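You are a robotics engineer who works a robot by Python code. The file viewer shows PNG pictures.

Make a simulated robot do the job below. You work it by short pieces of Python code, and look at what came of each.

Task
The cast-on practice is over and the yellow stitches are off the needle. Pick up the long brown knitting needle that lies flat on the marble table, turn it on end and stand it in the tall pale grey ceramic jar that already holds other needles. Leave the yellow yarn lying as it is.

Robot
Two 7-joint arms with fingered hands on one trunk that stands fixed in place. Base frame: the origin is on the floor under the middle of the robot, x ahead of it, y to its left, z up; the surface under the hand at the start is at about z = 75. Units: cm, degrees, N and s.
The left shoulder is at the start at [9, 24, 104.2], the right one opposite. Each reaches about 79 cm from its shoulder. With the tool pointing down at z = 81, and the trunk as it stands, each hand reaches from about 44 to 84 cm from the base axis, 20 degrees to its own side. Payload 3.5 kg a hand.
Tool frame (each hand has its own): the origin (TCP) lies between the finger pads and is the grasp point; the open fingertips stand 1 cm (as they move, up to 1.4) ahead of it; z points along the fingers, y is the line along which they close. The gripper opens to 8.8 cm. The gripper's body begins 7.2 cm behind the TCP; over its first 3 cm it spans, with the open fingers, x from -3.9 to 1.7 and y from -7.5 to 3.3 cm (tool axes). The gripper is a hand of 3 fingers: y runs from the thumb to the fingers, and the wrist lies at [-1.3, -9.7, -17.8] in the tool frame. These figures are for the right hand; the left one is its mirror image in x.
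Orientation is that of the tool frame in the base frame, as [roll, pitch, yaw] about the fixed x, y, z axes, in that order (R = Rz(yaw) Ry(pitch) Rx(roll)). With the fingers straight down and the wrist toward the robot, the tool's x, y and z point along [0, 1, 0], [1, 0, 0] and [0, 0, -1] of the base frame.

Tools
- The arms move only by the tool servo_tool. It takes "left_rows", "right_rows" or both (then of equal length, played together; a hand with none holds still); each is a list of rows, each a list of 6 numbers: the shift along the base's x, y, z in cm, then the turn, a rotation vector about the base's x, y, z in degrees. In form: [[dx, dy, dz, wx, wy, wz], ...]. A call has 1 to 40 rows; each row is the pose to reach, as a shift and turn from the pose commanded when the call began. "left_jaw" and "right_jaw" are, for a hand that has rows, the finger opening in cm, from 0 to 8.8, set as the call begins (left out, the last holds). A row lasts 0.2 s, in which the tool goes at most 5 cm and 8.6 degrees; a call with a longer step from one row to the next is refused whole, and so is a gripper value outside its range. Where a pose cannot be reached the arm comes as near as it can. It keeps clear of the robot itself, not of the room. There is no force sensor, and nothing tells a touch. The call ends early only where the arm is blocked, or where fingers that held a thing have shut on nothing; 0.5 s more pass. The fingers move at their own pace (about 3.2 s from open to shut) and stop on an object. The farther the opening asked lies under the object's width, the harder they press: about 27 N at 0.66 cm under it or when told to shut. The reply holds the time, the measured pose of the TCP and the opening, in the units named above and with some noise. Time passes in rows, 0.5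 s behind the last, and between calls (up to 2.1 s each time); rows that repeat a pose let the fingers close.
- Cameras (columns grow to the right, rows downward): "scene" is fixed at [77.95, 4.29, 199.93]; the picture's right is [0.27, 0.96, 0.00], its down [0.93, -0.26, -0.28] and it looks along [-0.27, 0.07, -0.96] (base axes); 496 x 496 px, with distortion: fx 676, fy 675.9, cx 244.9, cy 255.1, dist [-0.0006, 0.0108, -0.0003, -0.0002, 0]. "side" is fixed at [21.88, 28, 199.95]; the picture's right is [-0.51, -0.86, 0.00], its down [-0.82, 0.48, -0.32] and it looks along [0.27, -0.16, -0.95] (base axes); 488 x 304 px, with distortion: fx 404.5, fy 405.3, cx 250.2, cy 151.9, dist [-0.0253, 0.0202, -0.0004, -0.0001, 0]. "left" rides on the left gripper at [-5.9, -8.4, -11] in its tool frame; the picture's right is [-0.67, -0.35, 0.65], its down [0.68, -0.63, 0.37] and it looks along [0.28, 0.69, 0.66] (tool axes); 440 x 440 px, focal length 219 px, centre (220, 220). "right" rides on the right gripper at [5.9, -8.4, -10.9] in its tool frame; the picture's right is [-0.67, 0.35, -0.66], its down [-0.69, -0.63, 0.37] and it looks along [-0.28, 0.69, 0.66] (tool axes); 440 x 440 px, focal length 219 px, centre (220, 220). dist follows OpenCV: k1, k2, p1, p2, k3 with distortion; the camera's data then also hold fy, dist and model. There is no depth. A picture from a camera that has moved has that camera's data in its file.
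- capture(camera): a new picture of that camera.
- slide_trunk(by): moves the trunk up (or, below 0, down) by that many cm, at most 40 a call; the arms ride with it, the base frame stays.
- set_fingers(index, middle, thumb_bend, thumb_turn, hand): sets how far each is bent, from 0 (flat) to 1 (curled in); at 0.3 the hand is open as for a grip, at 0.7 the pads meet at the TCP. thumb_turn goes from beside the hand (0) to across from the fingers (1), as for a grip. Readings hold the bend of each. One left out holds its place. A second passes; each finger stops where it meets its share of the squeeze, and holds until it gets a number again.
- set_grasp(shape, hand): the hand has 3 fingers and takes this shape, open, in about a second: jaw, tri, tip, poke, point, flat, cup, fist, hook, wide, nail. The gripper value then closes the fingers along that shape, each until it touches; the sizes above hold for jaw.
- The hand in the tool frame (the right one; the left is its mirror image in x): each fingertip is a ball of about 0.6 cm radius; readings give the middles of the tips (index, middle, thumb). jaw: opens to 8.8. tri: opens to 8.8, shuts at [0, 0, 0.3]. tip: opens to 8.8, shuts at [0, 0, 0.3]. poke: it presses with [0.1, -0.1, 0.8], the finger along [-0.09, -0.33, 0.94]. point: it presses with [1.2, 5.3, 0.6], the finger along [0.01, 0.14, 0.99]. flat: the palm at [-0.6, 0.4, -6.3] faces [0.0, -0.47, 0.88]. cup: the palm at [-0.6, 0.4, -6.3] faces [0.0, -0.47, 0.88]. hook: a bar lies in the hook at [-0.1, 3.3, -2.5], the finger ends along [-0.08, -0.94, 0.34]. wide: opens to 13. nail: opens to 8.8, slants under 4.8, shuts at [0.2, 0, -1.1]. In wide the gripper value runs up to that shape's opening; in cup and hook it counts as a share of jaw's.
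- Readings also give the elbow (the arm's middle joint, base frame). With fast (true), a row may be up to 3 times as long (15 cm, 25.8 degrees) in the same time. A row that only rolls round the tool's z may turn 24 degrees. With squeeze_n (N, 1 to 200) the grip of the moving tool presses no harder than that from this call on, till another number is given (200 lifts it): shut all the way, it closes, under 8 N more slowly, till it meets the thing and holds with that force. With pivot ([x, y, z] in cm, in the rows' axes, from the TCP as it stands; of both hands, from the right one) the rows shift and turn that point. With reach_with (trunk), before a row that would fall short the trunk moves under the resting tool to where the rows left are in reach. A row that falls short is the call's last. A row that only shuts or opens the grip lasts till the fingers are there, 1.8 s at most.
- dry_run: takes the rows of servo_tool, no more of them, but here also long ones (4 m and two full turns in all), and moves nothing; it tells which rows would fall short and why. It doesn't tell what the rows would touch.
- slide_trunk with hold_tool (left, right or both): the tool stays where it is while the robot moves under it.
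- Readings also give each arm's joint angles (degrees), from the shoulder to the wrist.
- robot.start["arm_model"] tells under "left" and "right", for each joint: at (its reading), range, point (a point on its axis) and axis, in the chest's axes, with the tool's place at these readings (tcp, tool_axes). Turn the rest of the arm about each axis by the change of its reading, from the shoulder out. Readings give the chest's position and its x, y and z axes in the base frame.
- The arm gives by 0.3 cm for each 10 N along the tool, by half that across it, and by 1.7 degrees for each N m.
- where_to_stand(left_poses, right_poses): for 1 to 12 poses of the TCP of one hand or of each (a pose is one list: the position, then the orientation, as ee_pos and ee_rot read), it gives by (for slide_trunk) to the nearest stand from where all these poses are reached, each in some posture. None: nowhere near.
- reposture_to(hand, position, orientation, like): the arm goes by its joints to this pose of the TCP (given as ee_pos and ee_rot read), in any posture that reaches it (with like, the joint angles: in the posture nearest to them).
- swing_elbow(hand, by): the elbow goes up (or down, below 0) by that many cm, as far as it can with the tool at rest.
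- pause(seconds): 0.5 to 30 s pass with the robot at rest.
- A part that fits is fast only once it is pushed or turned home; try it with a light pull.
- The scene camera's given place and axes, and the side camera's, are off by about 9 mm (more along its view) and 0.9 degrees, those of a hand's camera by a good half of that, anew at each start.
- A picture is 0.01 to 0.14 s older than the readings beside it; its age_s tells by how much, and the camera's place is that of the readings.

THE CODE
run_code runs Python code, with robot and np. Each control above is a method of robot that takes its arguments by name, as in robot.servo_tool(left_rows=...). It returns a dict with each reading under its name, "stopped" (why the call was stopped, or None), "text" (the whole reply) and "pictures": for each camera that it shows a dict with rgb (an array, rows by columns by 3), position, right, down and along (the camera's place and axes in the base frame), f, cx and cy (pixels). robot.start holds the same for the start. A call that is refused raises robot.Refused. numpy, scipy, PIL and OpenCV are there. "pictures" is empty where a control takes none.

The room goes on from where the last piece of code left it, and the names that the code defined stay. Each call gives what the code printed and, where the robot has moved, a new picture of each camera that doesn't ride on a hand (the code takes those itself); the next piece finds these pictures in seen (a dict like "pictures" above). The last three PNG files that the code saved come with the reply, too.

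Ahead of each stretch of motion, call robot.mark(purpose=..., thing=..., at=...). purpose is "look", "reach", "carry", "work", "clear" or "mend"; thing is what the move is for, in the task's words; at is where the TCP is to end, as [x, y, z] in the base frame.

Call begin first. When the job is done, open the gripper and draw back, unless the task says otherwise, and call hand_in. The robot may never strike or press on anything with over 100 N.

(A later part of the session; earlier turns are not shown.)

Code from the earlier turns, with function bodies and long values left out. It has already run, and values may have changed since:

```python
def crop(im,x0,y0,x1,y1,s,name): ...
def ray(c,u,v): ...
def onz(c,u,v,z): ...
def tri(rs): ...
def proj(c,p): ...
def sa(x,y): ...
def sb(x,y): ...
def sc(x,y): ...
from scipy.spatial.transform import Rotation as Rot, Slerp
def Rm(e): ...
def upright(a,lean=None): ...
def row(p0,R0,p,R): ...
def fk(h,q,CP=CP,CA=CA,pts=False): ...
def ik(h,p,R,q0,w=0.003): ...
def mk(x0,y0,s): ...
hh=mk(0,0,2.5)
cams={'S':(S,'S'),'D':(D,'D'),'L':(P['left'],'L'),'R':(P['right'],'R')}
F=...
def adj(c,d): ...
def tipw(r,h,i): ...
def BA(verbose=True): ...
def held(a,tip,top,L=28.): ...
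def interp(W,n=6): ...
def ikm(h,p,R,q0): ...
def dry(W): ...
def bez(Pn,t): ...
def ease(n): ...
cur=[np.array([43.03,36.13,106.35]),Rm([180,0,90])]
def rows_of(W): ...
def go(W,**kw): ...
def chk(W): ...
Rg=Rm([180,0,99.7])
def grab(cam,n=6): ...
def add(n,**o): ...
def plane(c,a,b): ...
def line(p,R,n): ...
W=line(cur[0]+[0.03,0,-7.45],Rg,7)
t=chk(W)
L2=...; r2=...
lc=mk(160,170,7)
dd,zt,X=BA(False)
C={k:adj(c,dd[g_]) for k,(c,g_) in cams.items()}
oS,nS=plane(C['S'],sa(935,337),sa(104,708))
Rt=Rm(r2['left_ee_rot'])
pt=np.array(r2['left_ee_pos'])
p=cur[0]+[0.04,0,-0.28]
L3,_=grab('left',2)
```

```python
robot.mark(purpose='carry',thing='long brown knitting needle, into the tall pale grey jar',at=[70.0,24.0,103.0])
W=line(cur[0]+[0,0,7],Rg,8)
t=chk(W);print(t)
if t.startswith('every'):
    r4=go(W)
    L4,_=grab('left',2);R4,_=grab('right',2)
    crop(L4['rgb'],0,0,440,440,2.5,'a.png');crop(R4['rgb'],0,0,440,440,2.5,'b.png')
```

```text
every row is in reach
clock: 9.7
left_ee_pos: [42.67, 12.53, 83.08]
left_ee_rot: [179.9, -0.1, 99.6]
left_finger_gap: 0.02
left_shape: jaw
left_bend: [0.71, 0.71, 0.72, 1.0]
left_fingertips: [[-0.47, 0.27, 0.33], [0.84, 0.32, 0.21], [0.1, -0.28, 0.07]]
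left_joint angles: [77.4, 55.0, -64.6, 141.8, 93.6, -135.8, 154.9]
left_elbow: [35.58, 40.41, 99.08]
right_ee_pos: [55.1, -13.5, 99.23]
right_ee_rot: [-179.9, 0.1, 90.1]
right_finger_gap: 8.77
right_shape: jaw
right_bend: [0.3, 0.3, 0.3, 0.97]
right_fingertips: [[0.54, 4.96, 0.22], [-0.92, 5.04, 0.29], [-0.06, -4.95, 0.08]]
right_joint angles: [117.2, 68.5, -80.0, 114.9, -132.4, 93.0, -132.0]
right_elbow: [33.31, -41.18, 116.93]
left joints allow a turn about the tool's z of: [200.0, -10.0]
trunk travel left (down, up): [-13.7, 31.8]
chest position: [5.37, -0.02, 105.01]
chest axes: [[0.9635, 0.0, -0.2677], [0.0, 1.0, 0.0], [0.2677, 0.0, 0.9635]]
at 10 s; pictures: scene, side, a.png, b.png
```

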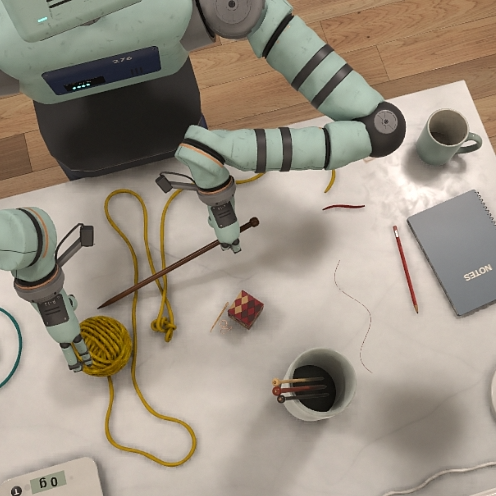

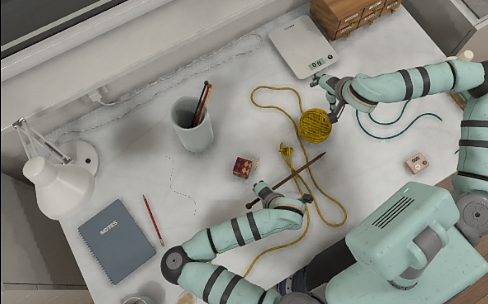

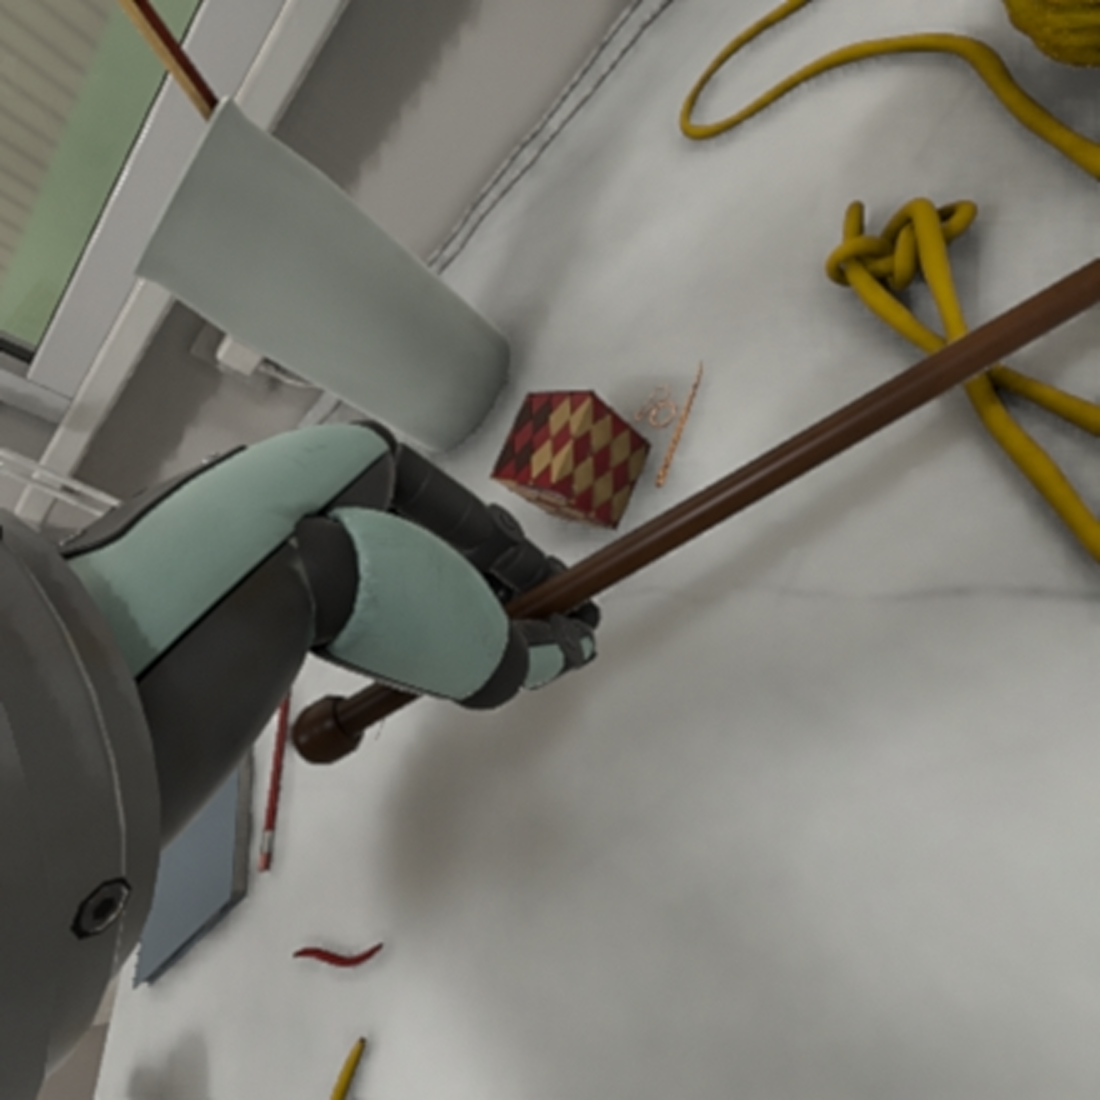

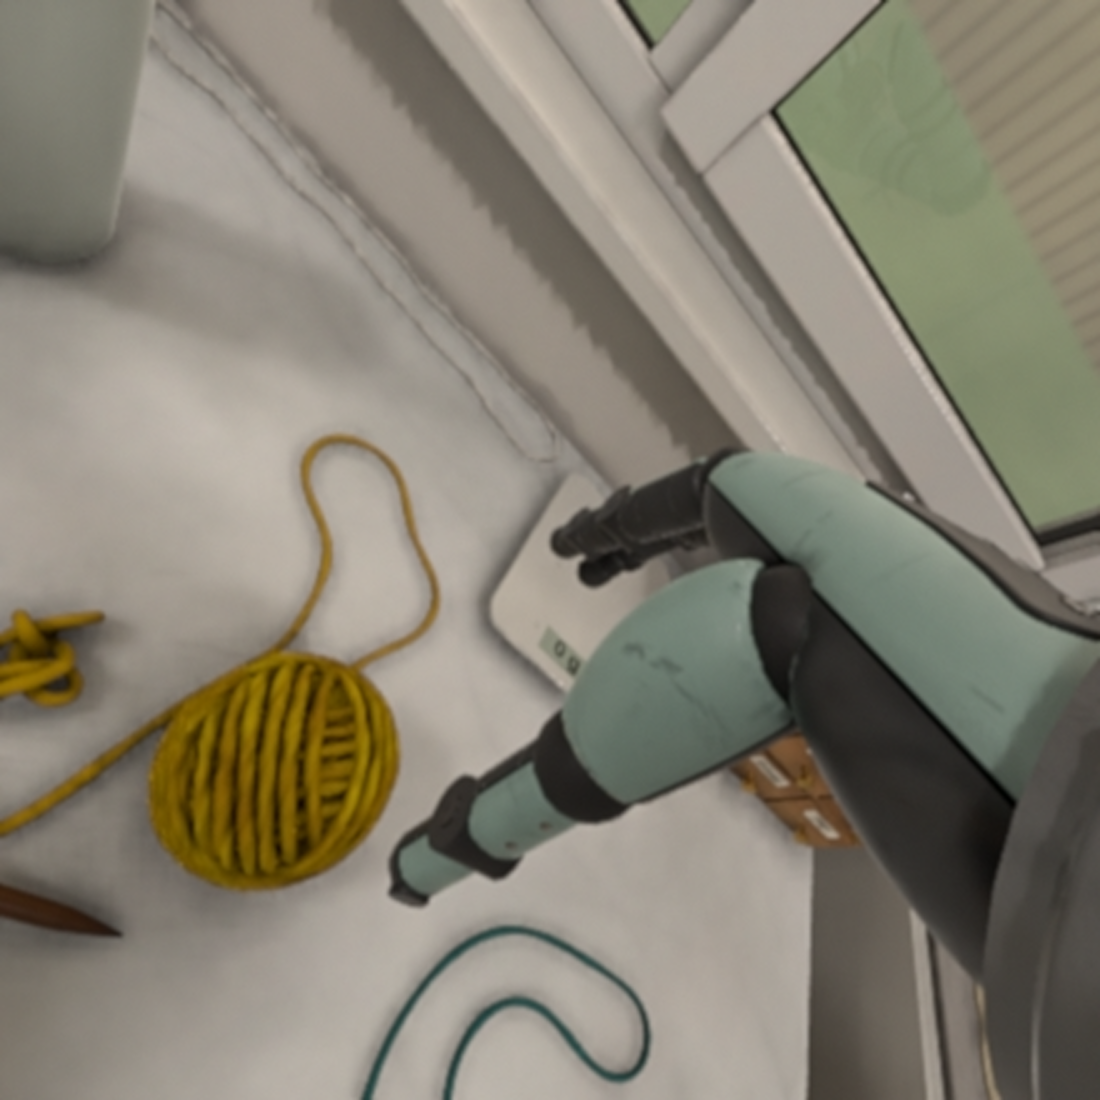

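```python
S4,_=grab('scene',3);D4,_=grab('side',3)
crop(S4['rgb'],70,170,290,390,5,'a.png')
crop(D4['rgb'],150,60,370,260,5,'b.png')
im=(255*(L4['rgb']/255.)**0.55).astype(np.uint8)
crop(im,110,170,290,320,6,'c.png')
```

```text
at 10 s; pictures: a.png, b.png, c.png
```

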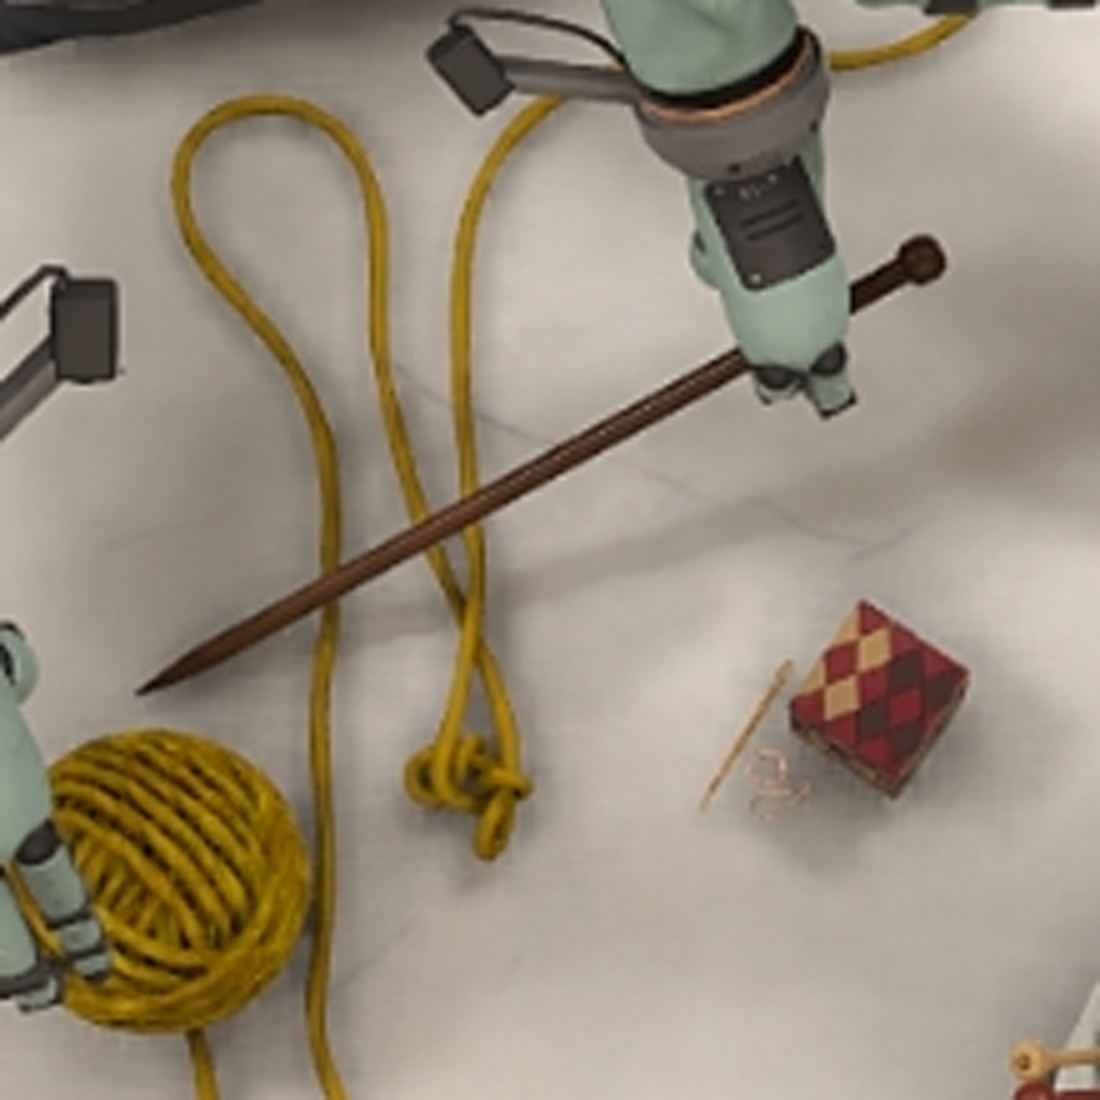

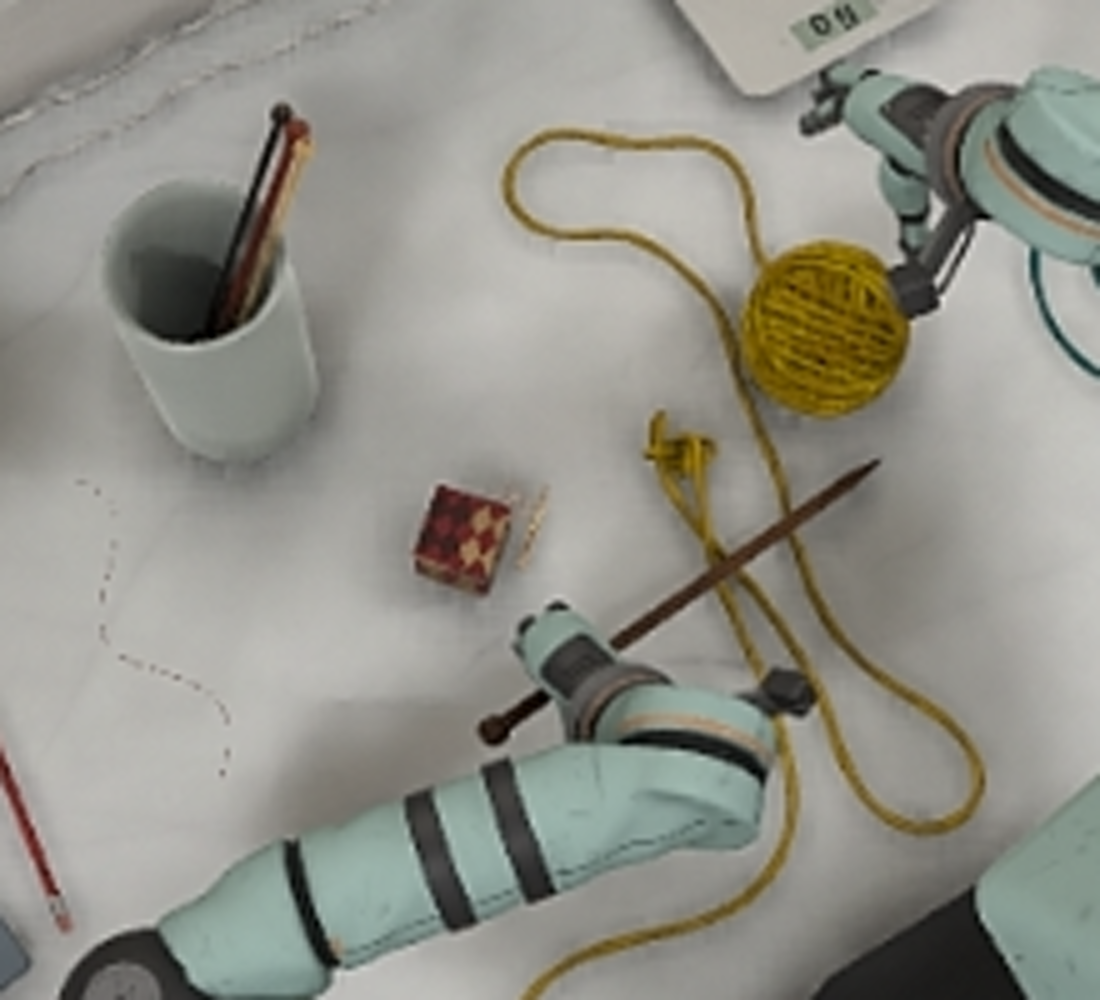

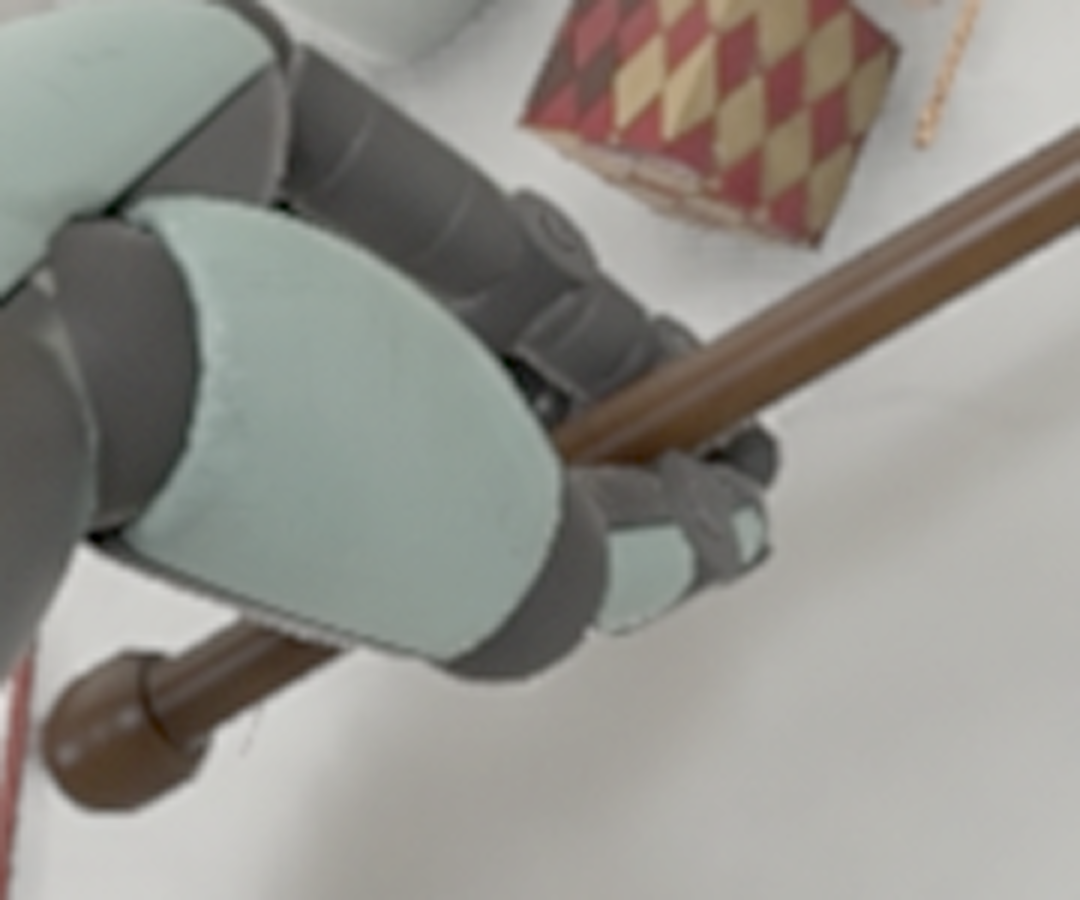

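```python
ld=mk(110,170,6)
cL4=adj(L4,dd['L']);cR4=adj(R4,dd['R'])
kn,e=tri([ray(C['S'],*sa(922,258)),ray(C['D'],*sb(493,730)),ray(cL4,*ld(120,732))]);print(kn,e)
tp,e=tri([ray(C['S'],*sa(135,694)),ray(C['D'],*sb(882,459)),ray(cR4,*hh(123,935))]);print(tp,e,np.linalg.norm(kn-tp),np.linalg.norm(X['knob']-X['tip']))
Rt=Rm(r4['left_ee_rot']);pt=np.array(r4['left_ee_pos'])
print(Rt.inv().apply(kn-pt),Rt.inv().apply(tp-pt))
oS,nS=plane(C['S'],sa(922,258),sa(135,694))
for uv in (ld(120,732),ld(750,370),ld(1050,200),hh(1090,285)):
    o,r=ray(cL4,*uv);p=o+r*((oS-o)@nS)/(r@nS);print(p,Rt.inv().apply(p-pt))
```

```text
[41.96 18.16 87.03] [0.08, 0.06, 0.02]
[ 46.89 -13.75  74.41] [0.1, 0.07, 0.13] 34.667398350987355 34.29575365300092
[ 5.68  0.25 -3.94] [-26.63  -0.24   8.63]
[41.95 18.18 87.04] [ 5.7   0.24 -3.95]
[43.1  10.69 84.11] [-1.89  0.12 -1.04]
[43.61  7.28 82.76] [-5.33  0.05  0.31]
[45.16 -2.59 79.05] [-15.33  -0.07   4.  ]
at 10 s; pictures: none, as the robot has not moved
```

```python
ux=Rg.apply([1,0,0])
pd=cur[0]+[0,0,-6.75]+0.6*ux
g2=pd-6.2*ux
W=line(pd,Rg,7)
t=chk(W+[(g2,Rg),(g2+[0,0,4],Rg),(g2+[0,0,10],Rg),held(20,[69.8,20.5,97],[69.8,20.5,120],21.5),held(20,[69.6,18.3,77],[69.9,22.3,94],21.5)]);print(t)
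if t.startswith('every'):
    robot.mark(purpose='mend',thing='long brown knitting needle',at=[float(v) for v in g2])
    go(W)
    r5=go([(pd,Rg)],left_jaw=3.0)
    L5,_=grab('left',2)
    crop(L5['rgb'],0,0,440,440,2.5,'a.png')
```

```text
every row is in reach
clock: 11.6
left_ee_pos: [42.59, 12.94, 76.36]
left_ee_rot: [179.9, -0.1, 99.6]
left_finger_gap: 0.01
left_shape: jaw
left_bend: [0.71, 0.71, 0.71, 1.0]
left_fingertips: [[-0.47, 0.27, 0.33], [0.94, 0.18, 0.21], [0.1, -0.28, 0.07]]
left_joint angles: [65.2, 52.8, -67.9, 138.0, 73.3, -128.4, 145.9]
left_elbow: [32.78, 41.17, 93.86]
right_ee_pos: [55.1, -13.49, 99.23]
right_ee_rot: [-179.9, 0.1, 90.1]
right_finger_gap: 8.77
right_shape: jaw
right_bend: [0.3, 0.3, 0.3, 0.97]
right_fingertips: [[0.54, 4.96, 0.22], [-0.92, 5.04, 0.29], [-0.06, -4.95, 0.08]]
right_joint angles: [117.1, 68.5, -80.0, 114.9, -132.4, 93.0, -132.0]
right_elbow: [33.31, -41.18, 116.93]
left joints allow a turn about the tool's z of: [340.0, -10.0]
trunk travel left (down, up): [-13.7, 31.8]
chest position: [5.36, -0.01, 105.01]
chest axes: [[0.9635, 0.0, -0.2676], [0.0, 1.0, 0.0], [0.2676, 0.0, 0.9635]]
clock: 13.2
left_ee_pos: [42.59, 12.94, 76.38]
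left_ee_rot: [179.9, -0.1, 99.6]
left_finger_gap: 2.97
left_shape: jaw
left_bend: [0.56, 0.57, 0.57, 1.0]
left_fingertips: [[-0.44, 2.13, 0.34], [0.91, 2.12, 0.28], [-0.01, -2.19, 0.23]]
left_joint angles: [65.2, 52.8, -67.9, 138.0, 73.4, -128.4, 145.9]
left_elbow: [32.78, 41.17, 93.86]
right_ee_pos: [55.1, -13.49, 99.22]
right_ee_rot: [-179.9, 0.1, 90.1]
right_finger_gap: 8.77
right_shape: jaw
right_bend: [0.3, 0.3, 0.3, 0.97]
right_fingertips: [[0.54, 4.96, 0.22], [-0.92, 5.04, 0.29], [-0.06, -4.95, 0.08]]
right_joint angles: [117.1, 68.5, -80.0, 114.9, -132.4, 93.0, -132.0]
right_elbow: [33.31, -41.18, 116.93]
left joints allow a turn about the tool's z of: [340.0, -10.0]
trunk travel left (down, up): [-13.7, 31.8]
chest position: [5.35, -0.01, 105.01]
chest axes: [[0.9635, 0.0, -0.2676], [0.0, 1.0, 0.0], [0.2676, 0.0, 0.9635]]
at 13 s; pictures: scene, side, a.png
```

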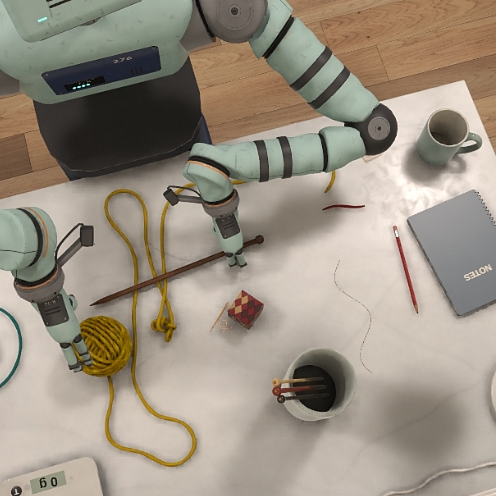

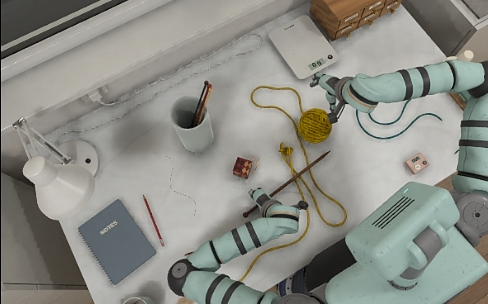

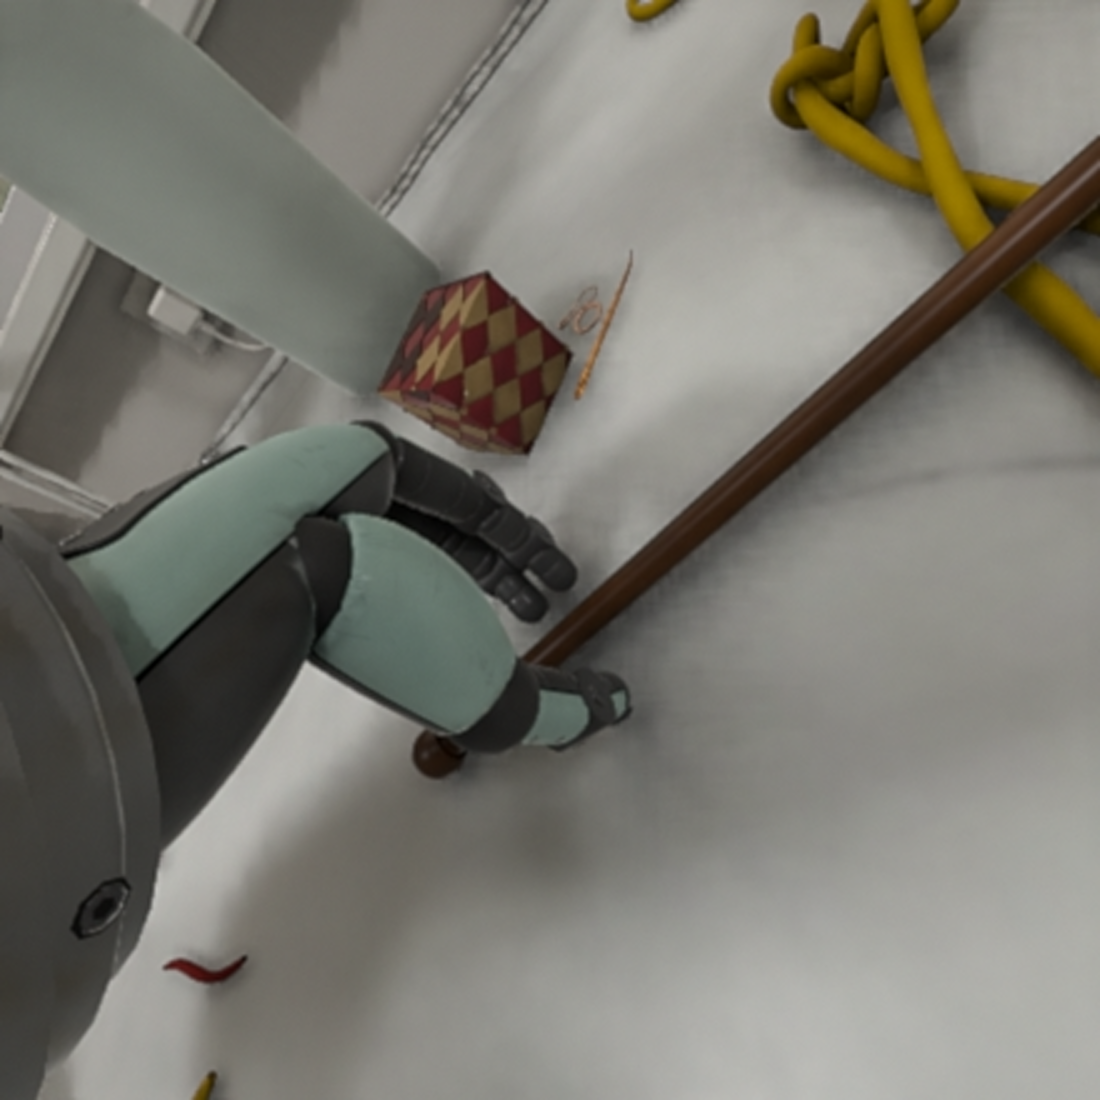

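```python
S5,_=grab('scene',2);D5,_=grab('side',2);L5,_=grab('left',2)
crop(S5['rgb'],70,170,290,390,5,'a.png')
crop(D5['rgb'],150,60,370,260,5,'b.png')
crop(L5['rgb'],0,0,440,440,2.5,'c.png')
```

```text
at 13 s; pictures: a.png, b.png, c.png
```

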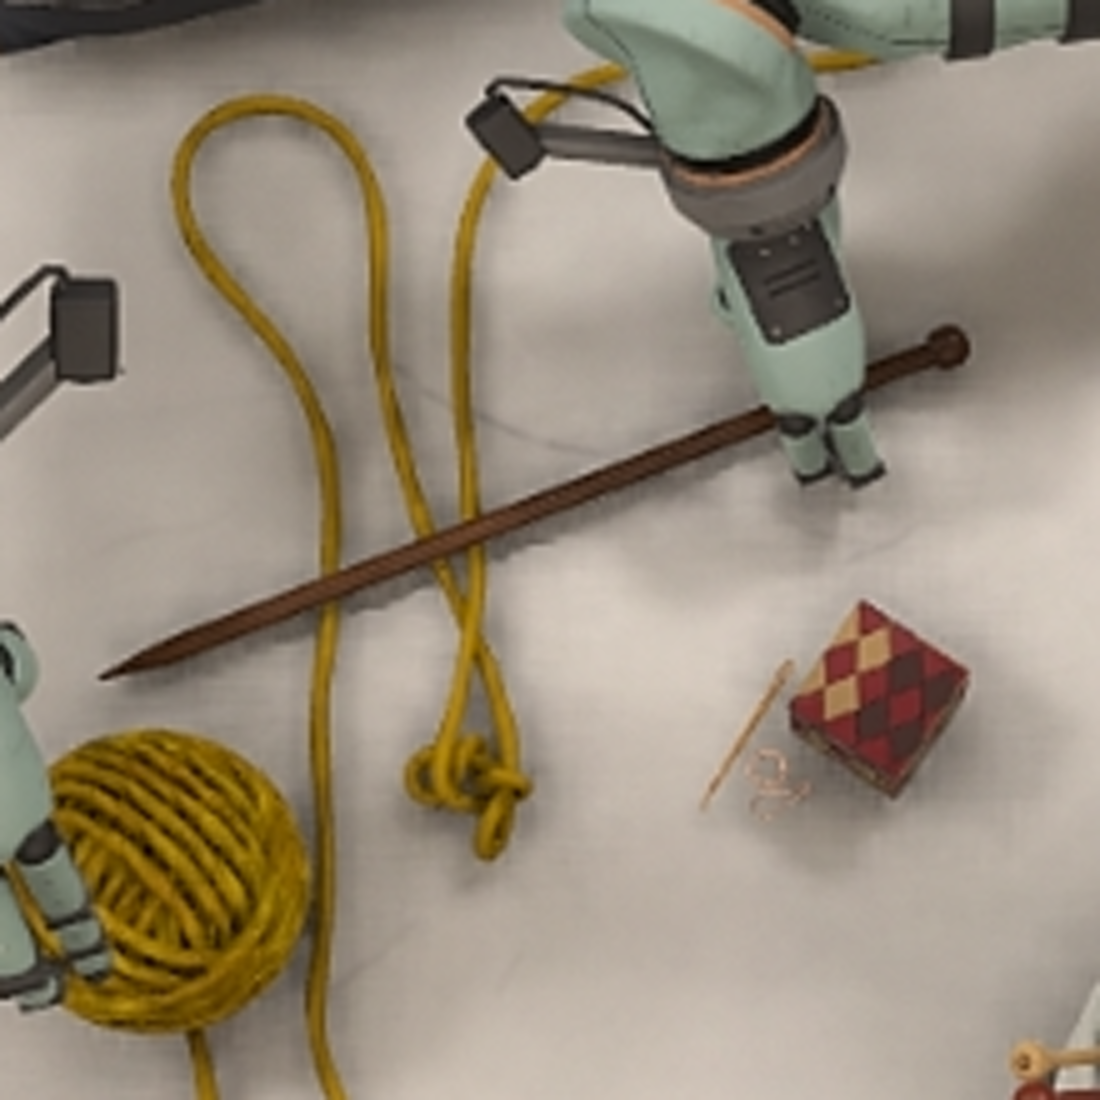

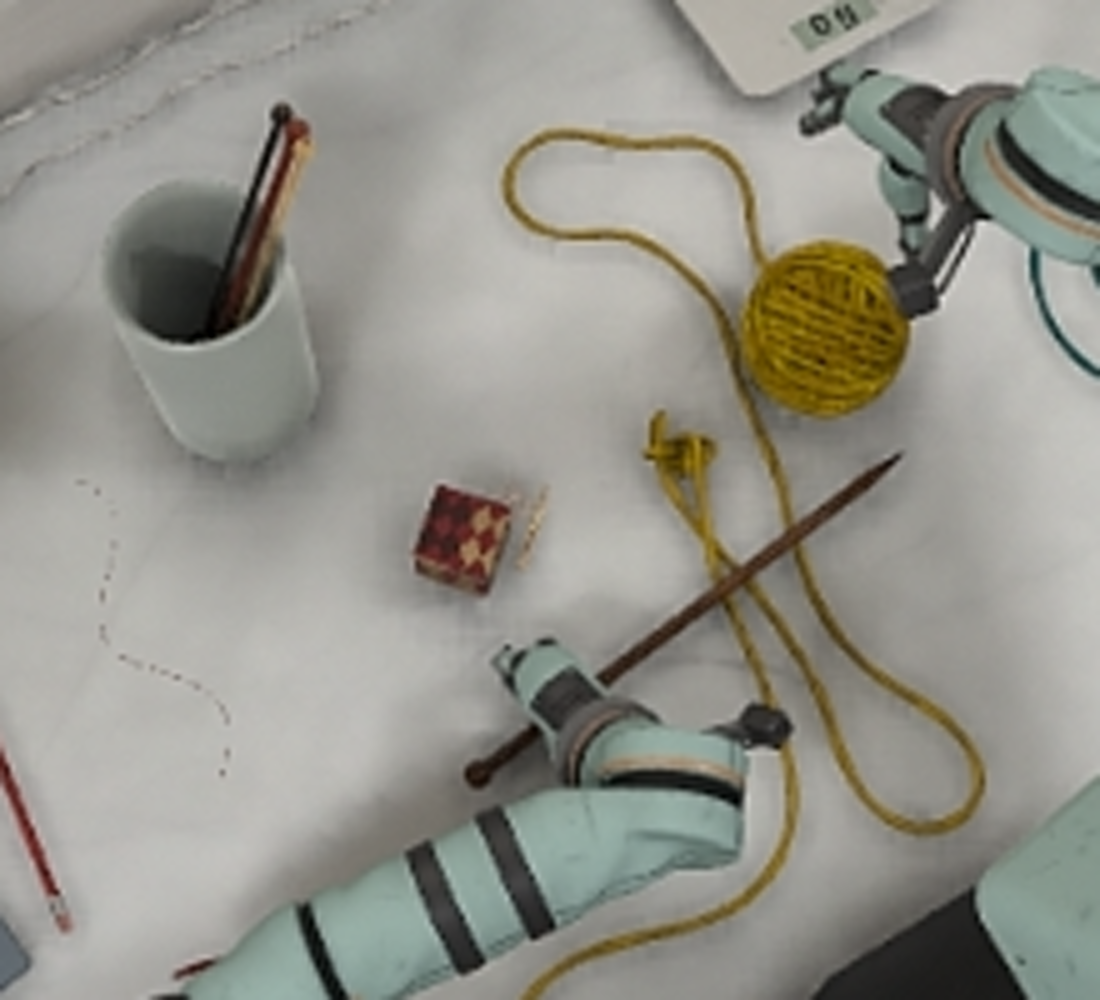

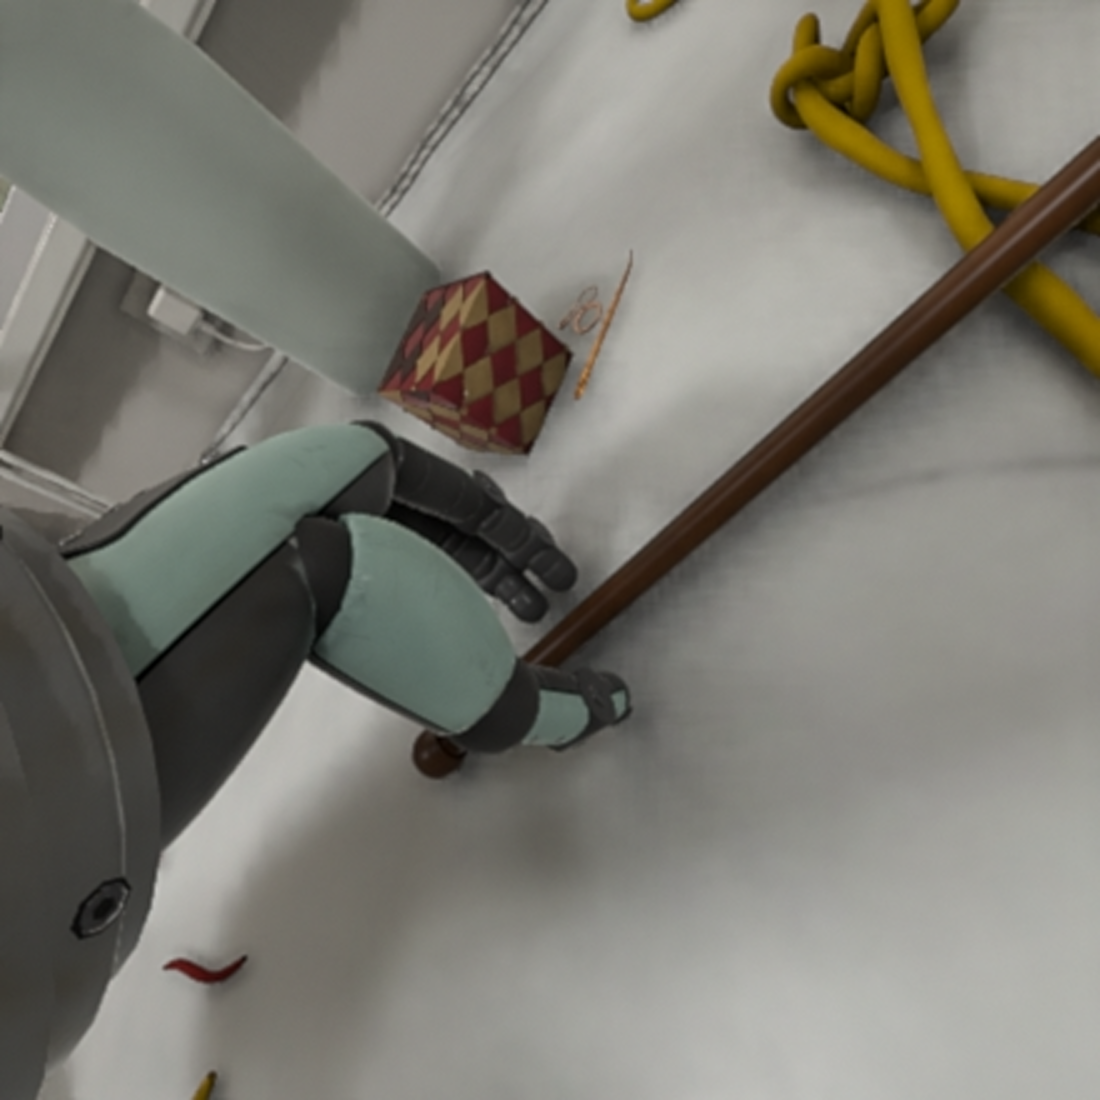

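```python
cL5=adj(L5,dd['L'])
oS,nS=plane(C['S'],sa(948,346),sa(97,680))
pts=[]
for uv in (hh(437,754),hh(600,609),hh(750,476),hh(900,344),hh(1050,213)):
    o,r=ray(cL5,*uv);p=o+r*((oS-o)@nS)/(r@nS);pts.append(p);print(p)
kn=onz(C['S'],*sa(948,346),75.85);tp=onz(C['S'],*sa(97,680),76.2)
u=(kn-tp)/np.linalg.norm(kn-tp);print(kn,tp,np.linalg.norm(kn-tp),np.degrees(np.arctan2(u[1],u[0])))
gw=tp+21.0*u;print('grasp',gw,'yarn',onz(C['S'],*sa(472,533),75.4))
off=cur[0]-np.array(r5['left_ee_pos']);print(off)
off=np.array([0.23,0.08,-0.06])
Rg2=Rm([180,0,np.degrees(np.arctan2(u[1],u[0]))])
tgt=np.array([gw[0],gw[1],76.3])+off
W=line(tgt,Rg2,6)
t=chk(W);print(t)
if t.startswith('every'):
    r6=go(W)
    L6,_=grab('left',2)
    crop(L6['rgb'],0,0,440,440,2.5,'a.png');crop(L6['rgb'],160,170,320,320,7,'b.png')
```

```text
[42.05 19.48 75.81]
[43.   11.91 75.9 ]
[43.66  6.65 75.95]
[44.18  2.49 75.98]
[44.59 -0.88 75.98]
[42.08 19.33 75.85] [ 46.36 -14.77  76.2 ] 34.37578268540284 97.15245059860261
grasp [43.74  6.06 75.99] yarn [44.33 -0.05 75.4 ]
[ 0.28  0.15 -0.16]
every row is in reach
clock: 14.7
left_ee_pos: [43.77, 5.99, 76.46]
left_ee_rot: [-179.9, -0.1, 97.5]
left_finger_gap: 3.02
left_shape: jaw
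left_bend: [0.56, 0.57, 0.56, 1.0]
left_fingertips: [[-0.44, 2.13, 0.34], [0.91, 2.12, 0.28], [-0.01, -2.19, 0.23]]
left_joint angles: [71.1, 39.3, -70.1, 128.8, 78.2, -134.5, 150.3]
left_elbow: [36.18, 34.57, 92.37]
right_ee_pos: [55.1, -13.53, 99.22]
right_ee_rot: [-179.9, 0.0, 90.1]
right_finger_gap: 8.77
right_shape: jaw
right_bend: [0.3, 0.3, 0.3, 0.97]
right_fingertips: [[0.54, 4.96, 0.22], [-0.92, 5.04, 0.29], [-0.06, -4.95, 0.08]]
right_joint angles: [117.2, 68.5, -80.0, 115.0, -132.4, 93.0, -132.0]
right_elbow: [33.31, -41.18, 116.93]
left joints allow a turn about the tool's z of: [340.0, -10.0]
trunk travel left (down, up): [-13.7, 31.8]
chest position: [5.37, -0.05, 105.01]
chest axes: [[0.9635, 0.0001, -0.2677], [0.0, 1.0, 0.0004], [0.2677, -0.0004, 0.9635]]
at 15 s; pictures: scene, side, a.png, b.png
```

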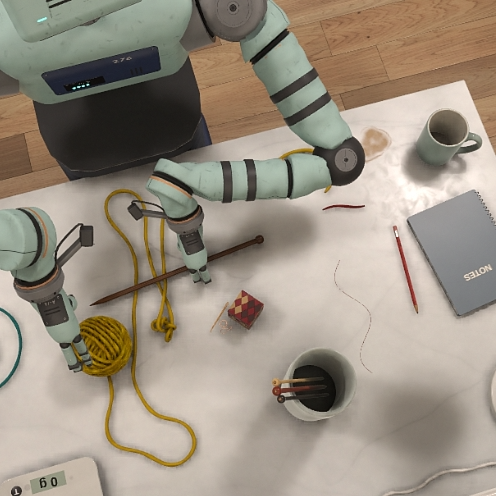

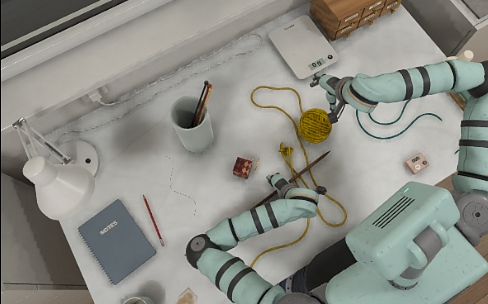

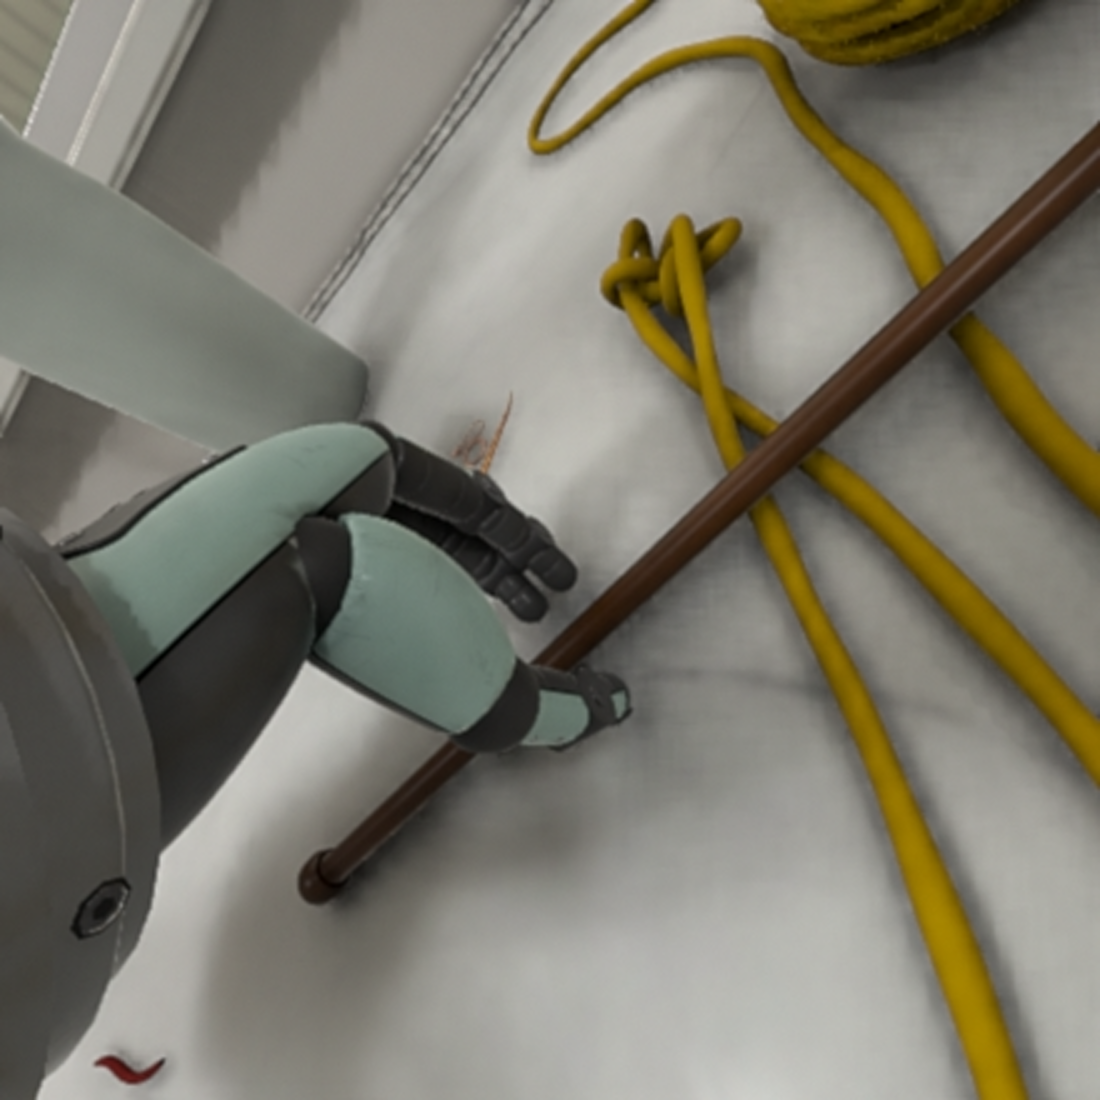

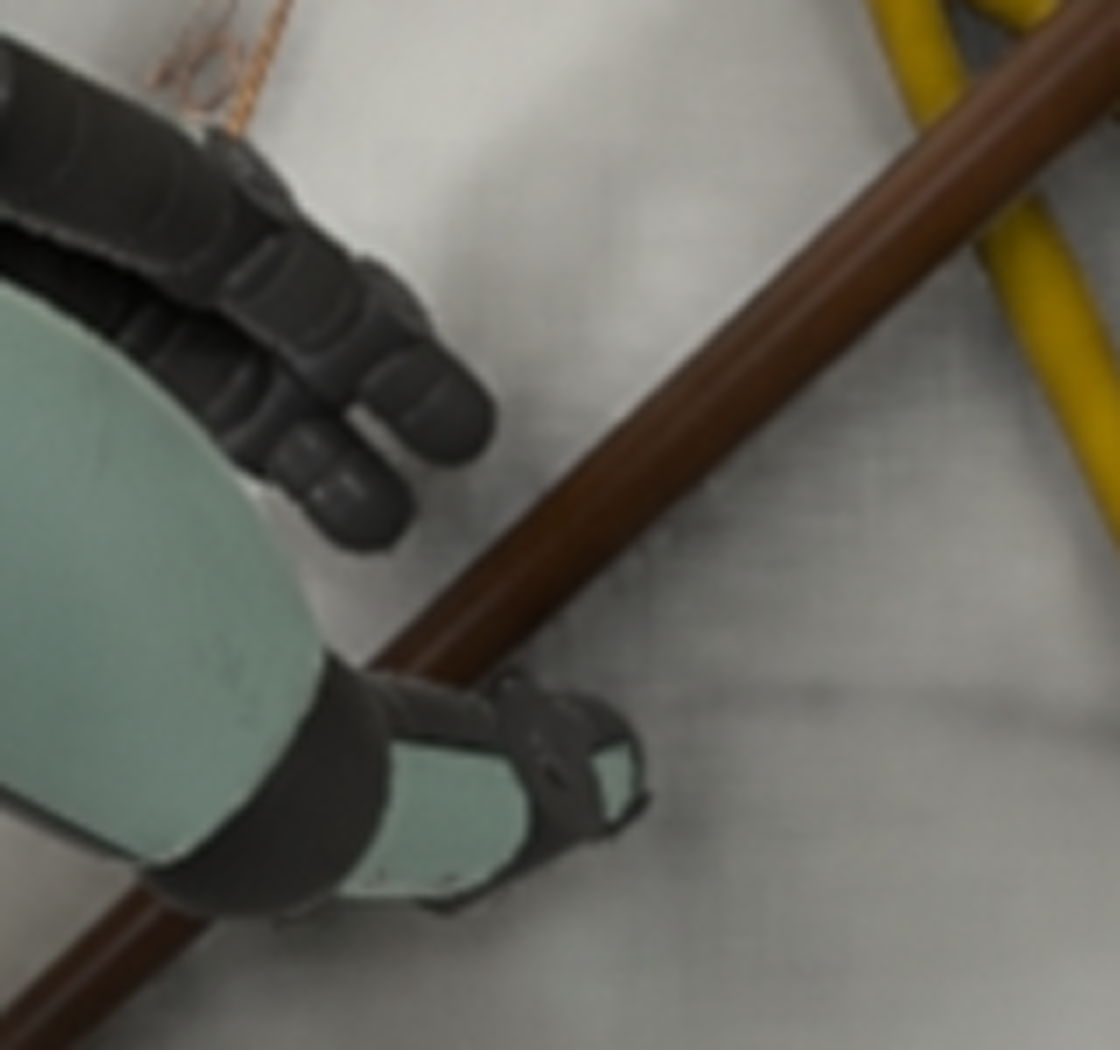

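```python
p=cur[0]+[0,0,-0.24]
r7=go([(p,Rg2)]*3,left_jaw=0.0,squeeze_n=10)
L7,_=grab('left',2)
crop(L7['rgb'],0,0,440,440,2.5,'a.png')
if 0.5<r7['left_finger_gap']<1.3:
    robot.mark(purpose='carry',thing='long brown knitting needle, into the tall pale grey jar',at=[70.0,22.5,98.5])
    W=line(cur[0]+[0,0,5],Rg2,7)
    r8=go(W)
    L8,_=grab('left',2);R8,_=grab('right',2)
    crop(L8['rgb'],0,0,440,440,2.5,'b.png');crop(R8['rgb'],0,0,440,440,2.5,'c.png')
```

```text
clock: 15.7
left_ee_pos: [43.82, 6.12, 76.05]
left_ee_rot: [-179.9, 0.0, 97.5]
left_finger_gap: 0.83
left_shape: jaw
left_bend: [0.67, 0.68, 0.64, 1.0]
left_fingertips: [[-0.51, 0.85, 0.31], [0.94, 0.69, 0.49], [0.03, -1.33, 0.22]]
left_joint angles: [70.7, 39.4, -70.2, 128.7, 77.4, -134.0, 149.9]
left_elbow: [36.28, 34.42, 92.1]
right_ee_pos: [55.1, -13.52, 99.22]
right_ee_rot: [-179.9, 0.0, 90.1]
right_finger_gap: 8.77
right_shape: jaw
right_bend: [0.3, 0.3, 0.3, 0.97]
right_fingertips: [[0.54, 4.96, 0.22], [-0.92, 5.04, 0.29], [-0.06, -4.95, 0.08]]
right_joint angles: [117.2, 68.5, -80.0, 114.9, -132.4, 93.0, -132.0]
right_elbow: [33.31, -41.18, 116.93]
left joints allow a turn about the tool's z of: [340.0, -10.0]
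trunk travel left (down, up): [-13.7, 31.8]
chest position: [5.37, -0.05, 105.01]
chest axes: [[0.9635, 0.0001, -0.2677], [0.0, 1.0, 0.0003], [0.2677, -0.0003, 0.9635]]
clock: 17.6
left_ee_pos: [43.73, 5.94, 81.12]
left_ee_rot: [-179.9, 0.0, 97.5]
left_finger_gap: 0.11
left_shape: jaw
left_bend: [0.71, 0.72, 0.68, 1.0]
left_fingertips: [[-0.54, 0.27, 0.21], [0.85, 0.17, 0.23], [-0.03, -0.48, 0.14]]
left_joint angles: [78.1, 40.8, -67.3, 131.8, 91.8, -140.5, 157.0]
left_elbow: [37.82, 34.1, 96.1]
right_ee_pos: [55.11, -13.53, 99.2]
right_ee_rot: [-179.8, 0.0, 90.1]
right_finger_gap: 8.77
right_shape: jaw
right_bend: [0.3, 0.3, 0.3, 0.97]
right_fingertips: [[0.54, 4.96, 0.22], [-0.92, 5.04, 0.29], [-0.06, -4.95, 0.08]]
right_joint angles: [117.0, 68.4, -80.1, 114.9, -132.4, 92.9, -131.9]
right_elbow: [33.31, -41.18, 116.93]
left joints allow a turn about the tool's z of: [200.0, -10.0]
trunk travel left (down, up): [-13.7, 31.8]
chest position: [5.26, -0.06, 105.26]
chest axes: [[0.9638, 0.0001, -0.2668], [0.0, 1.0, 0.0004], [0.2668, -0.0004, 0.9638]]
at 18 s; pictures: scene, side, a.png, b.png, c.png
```

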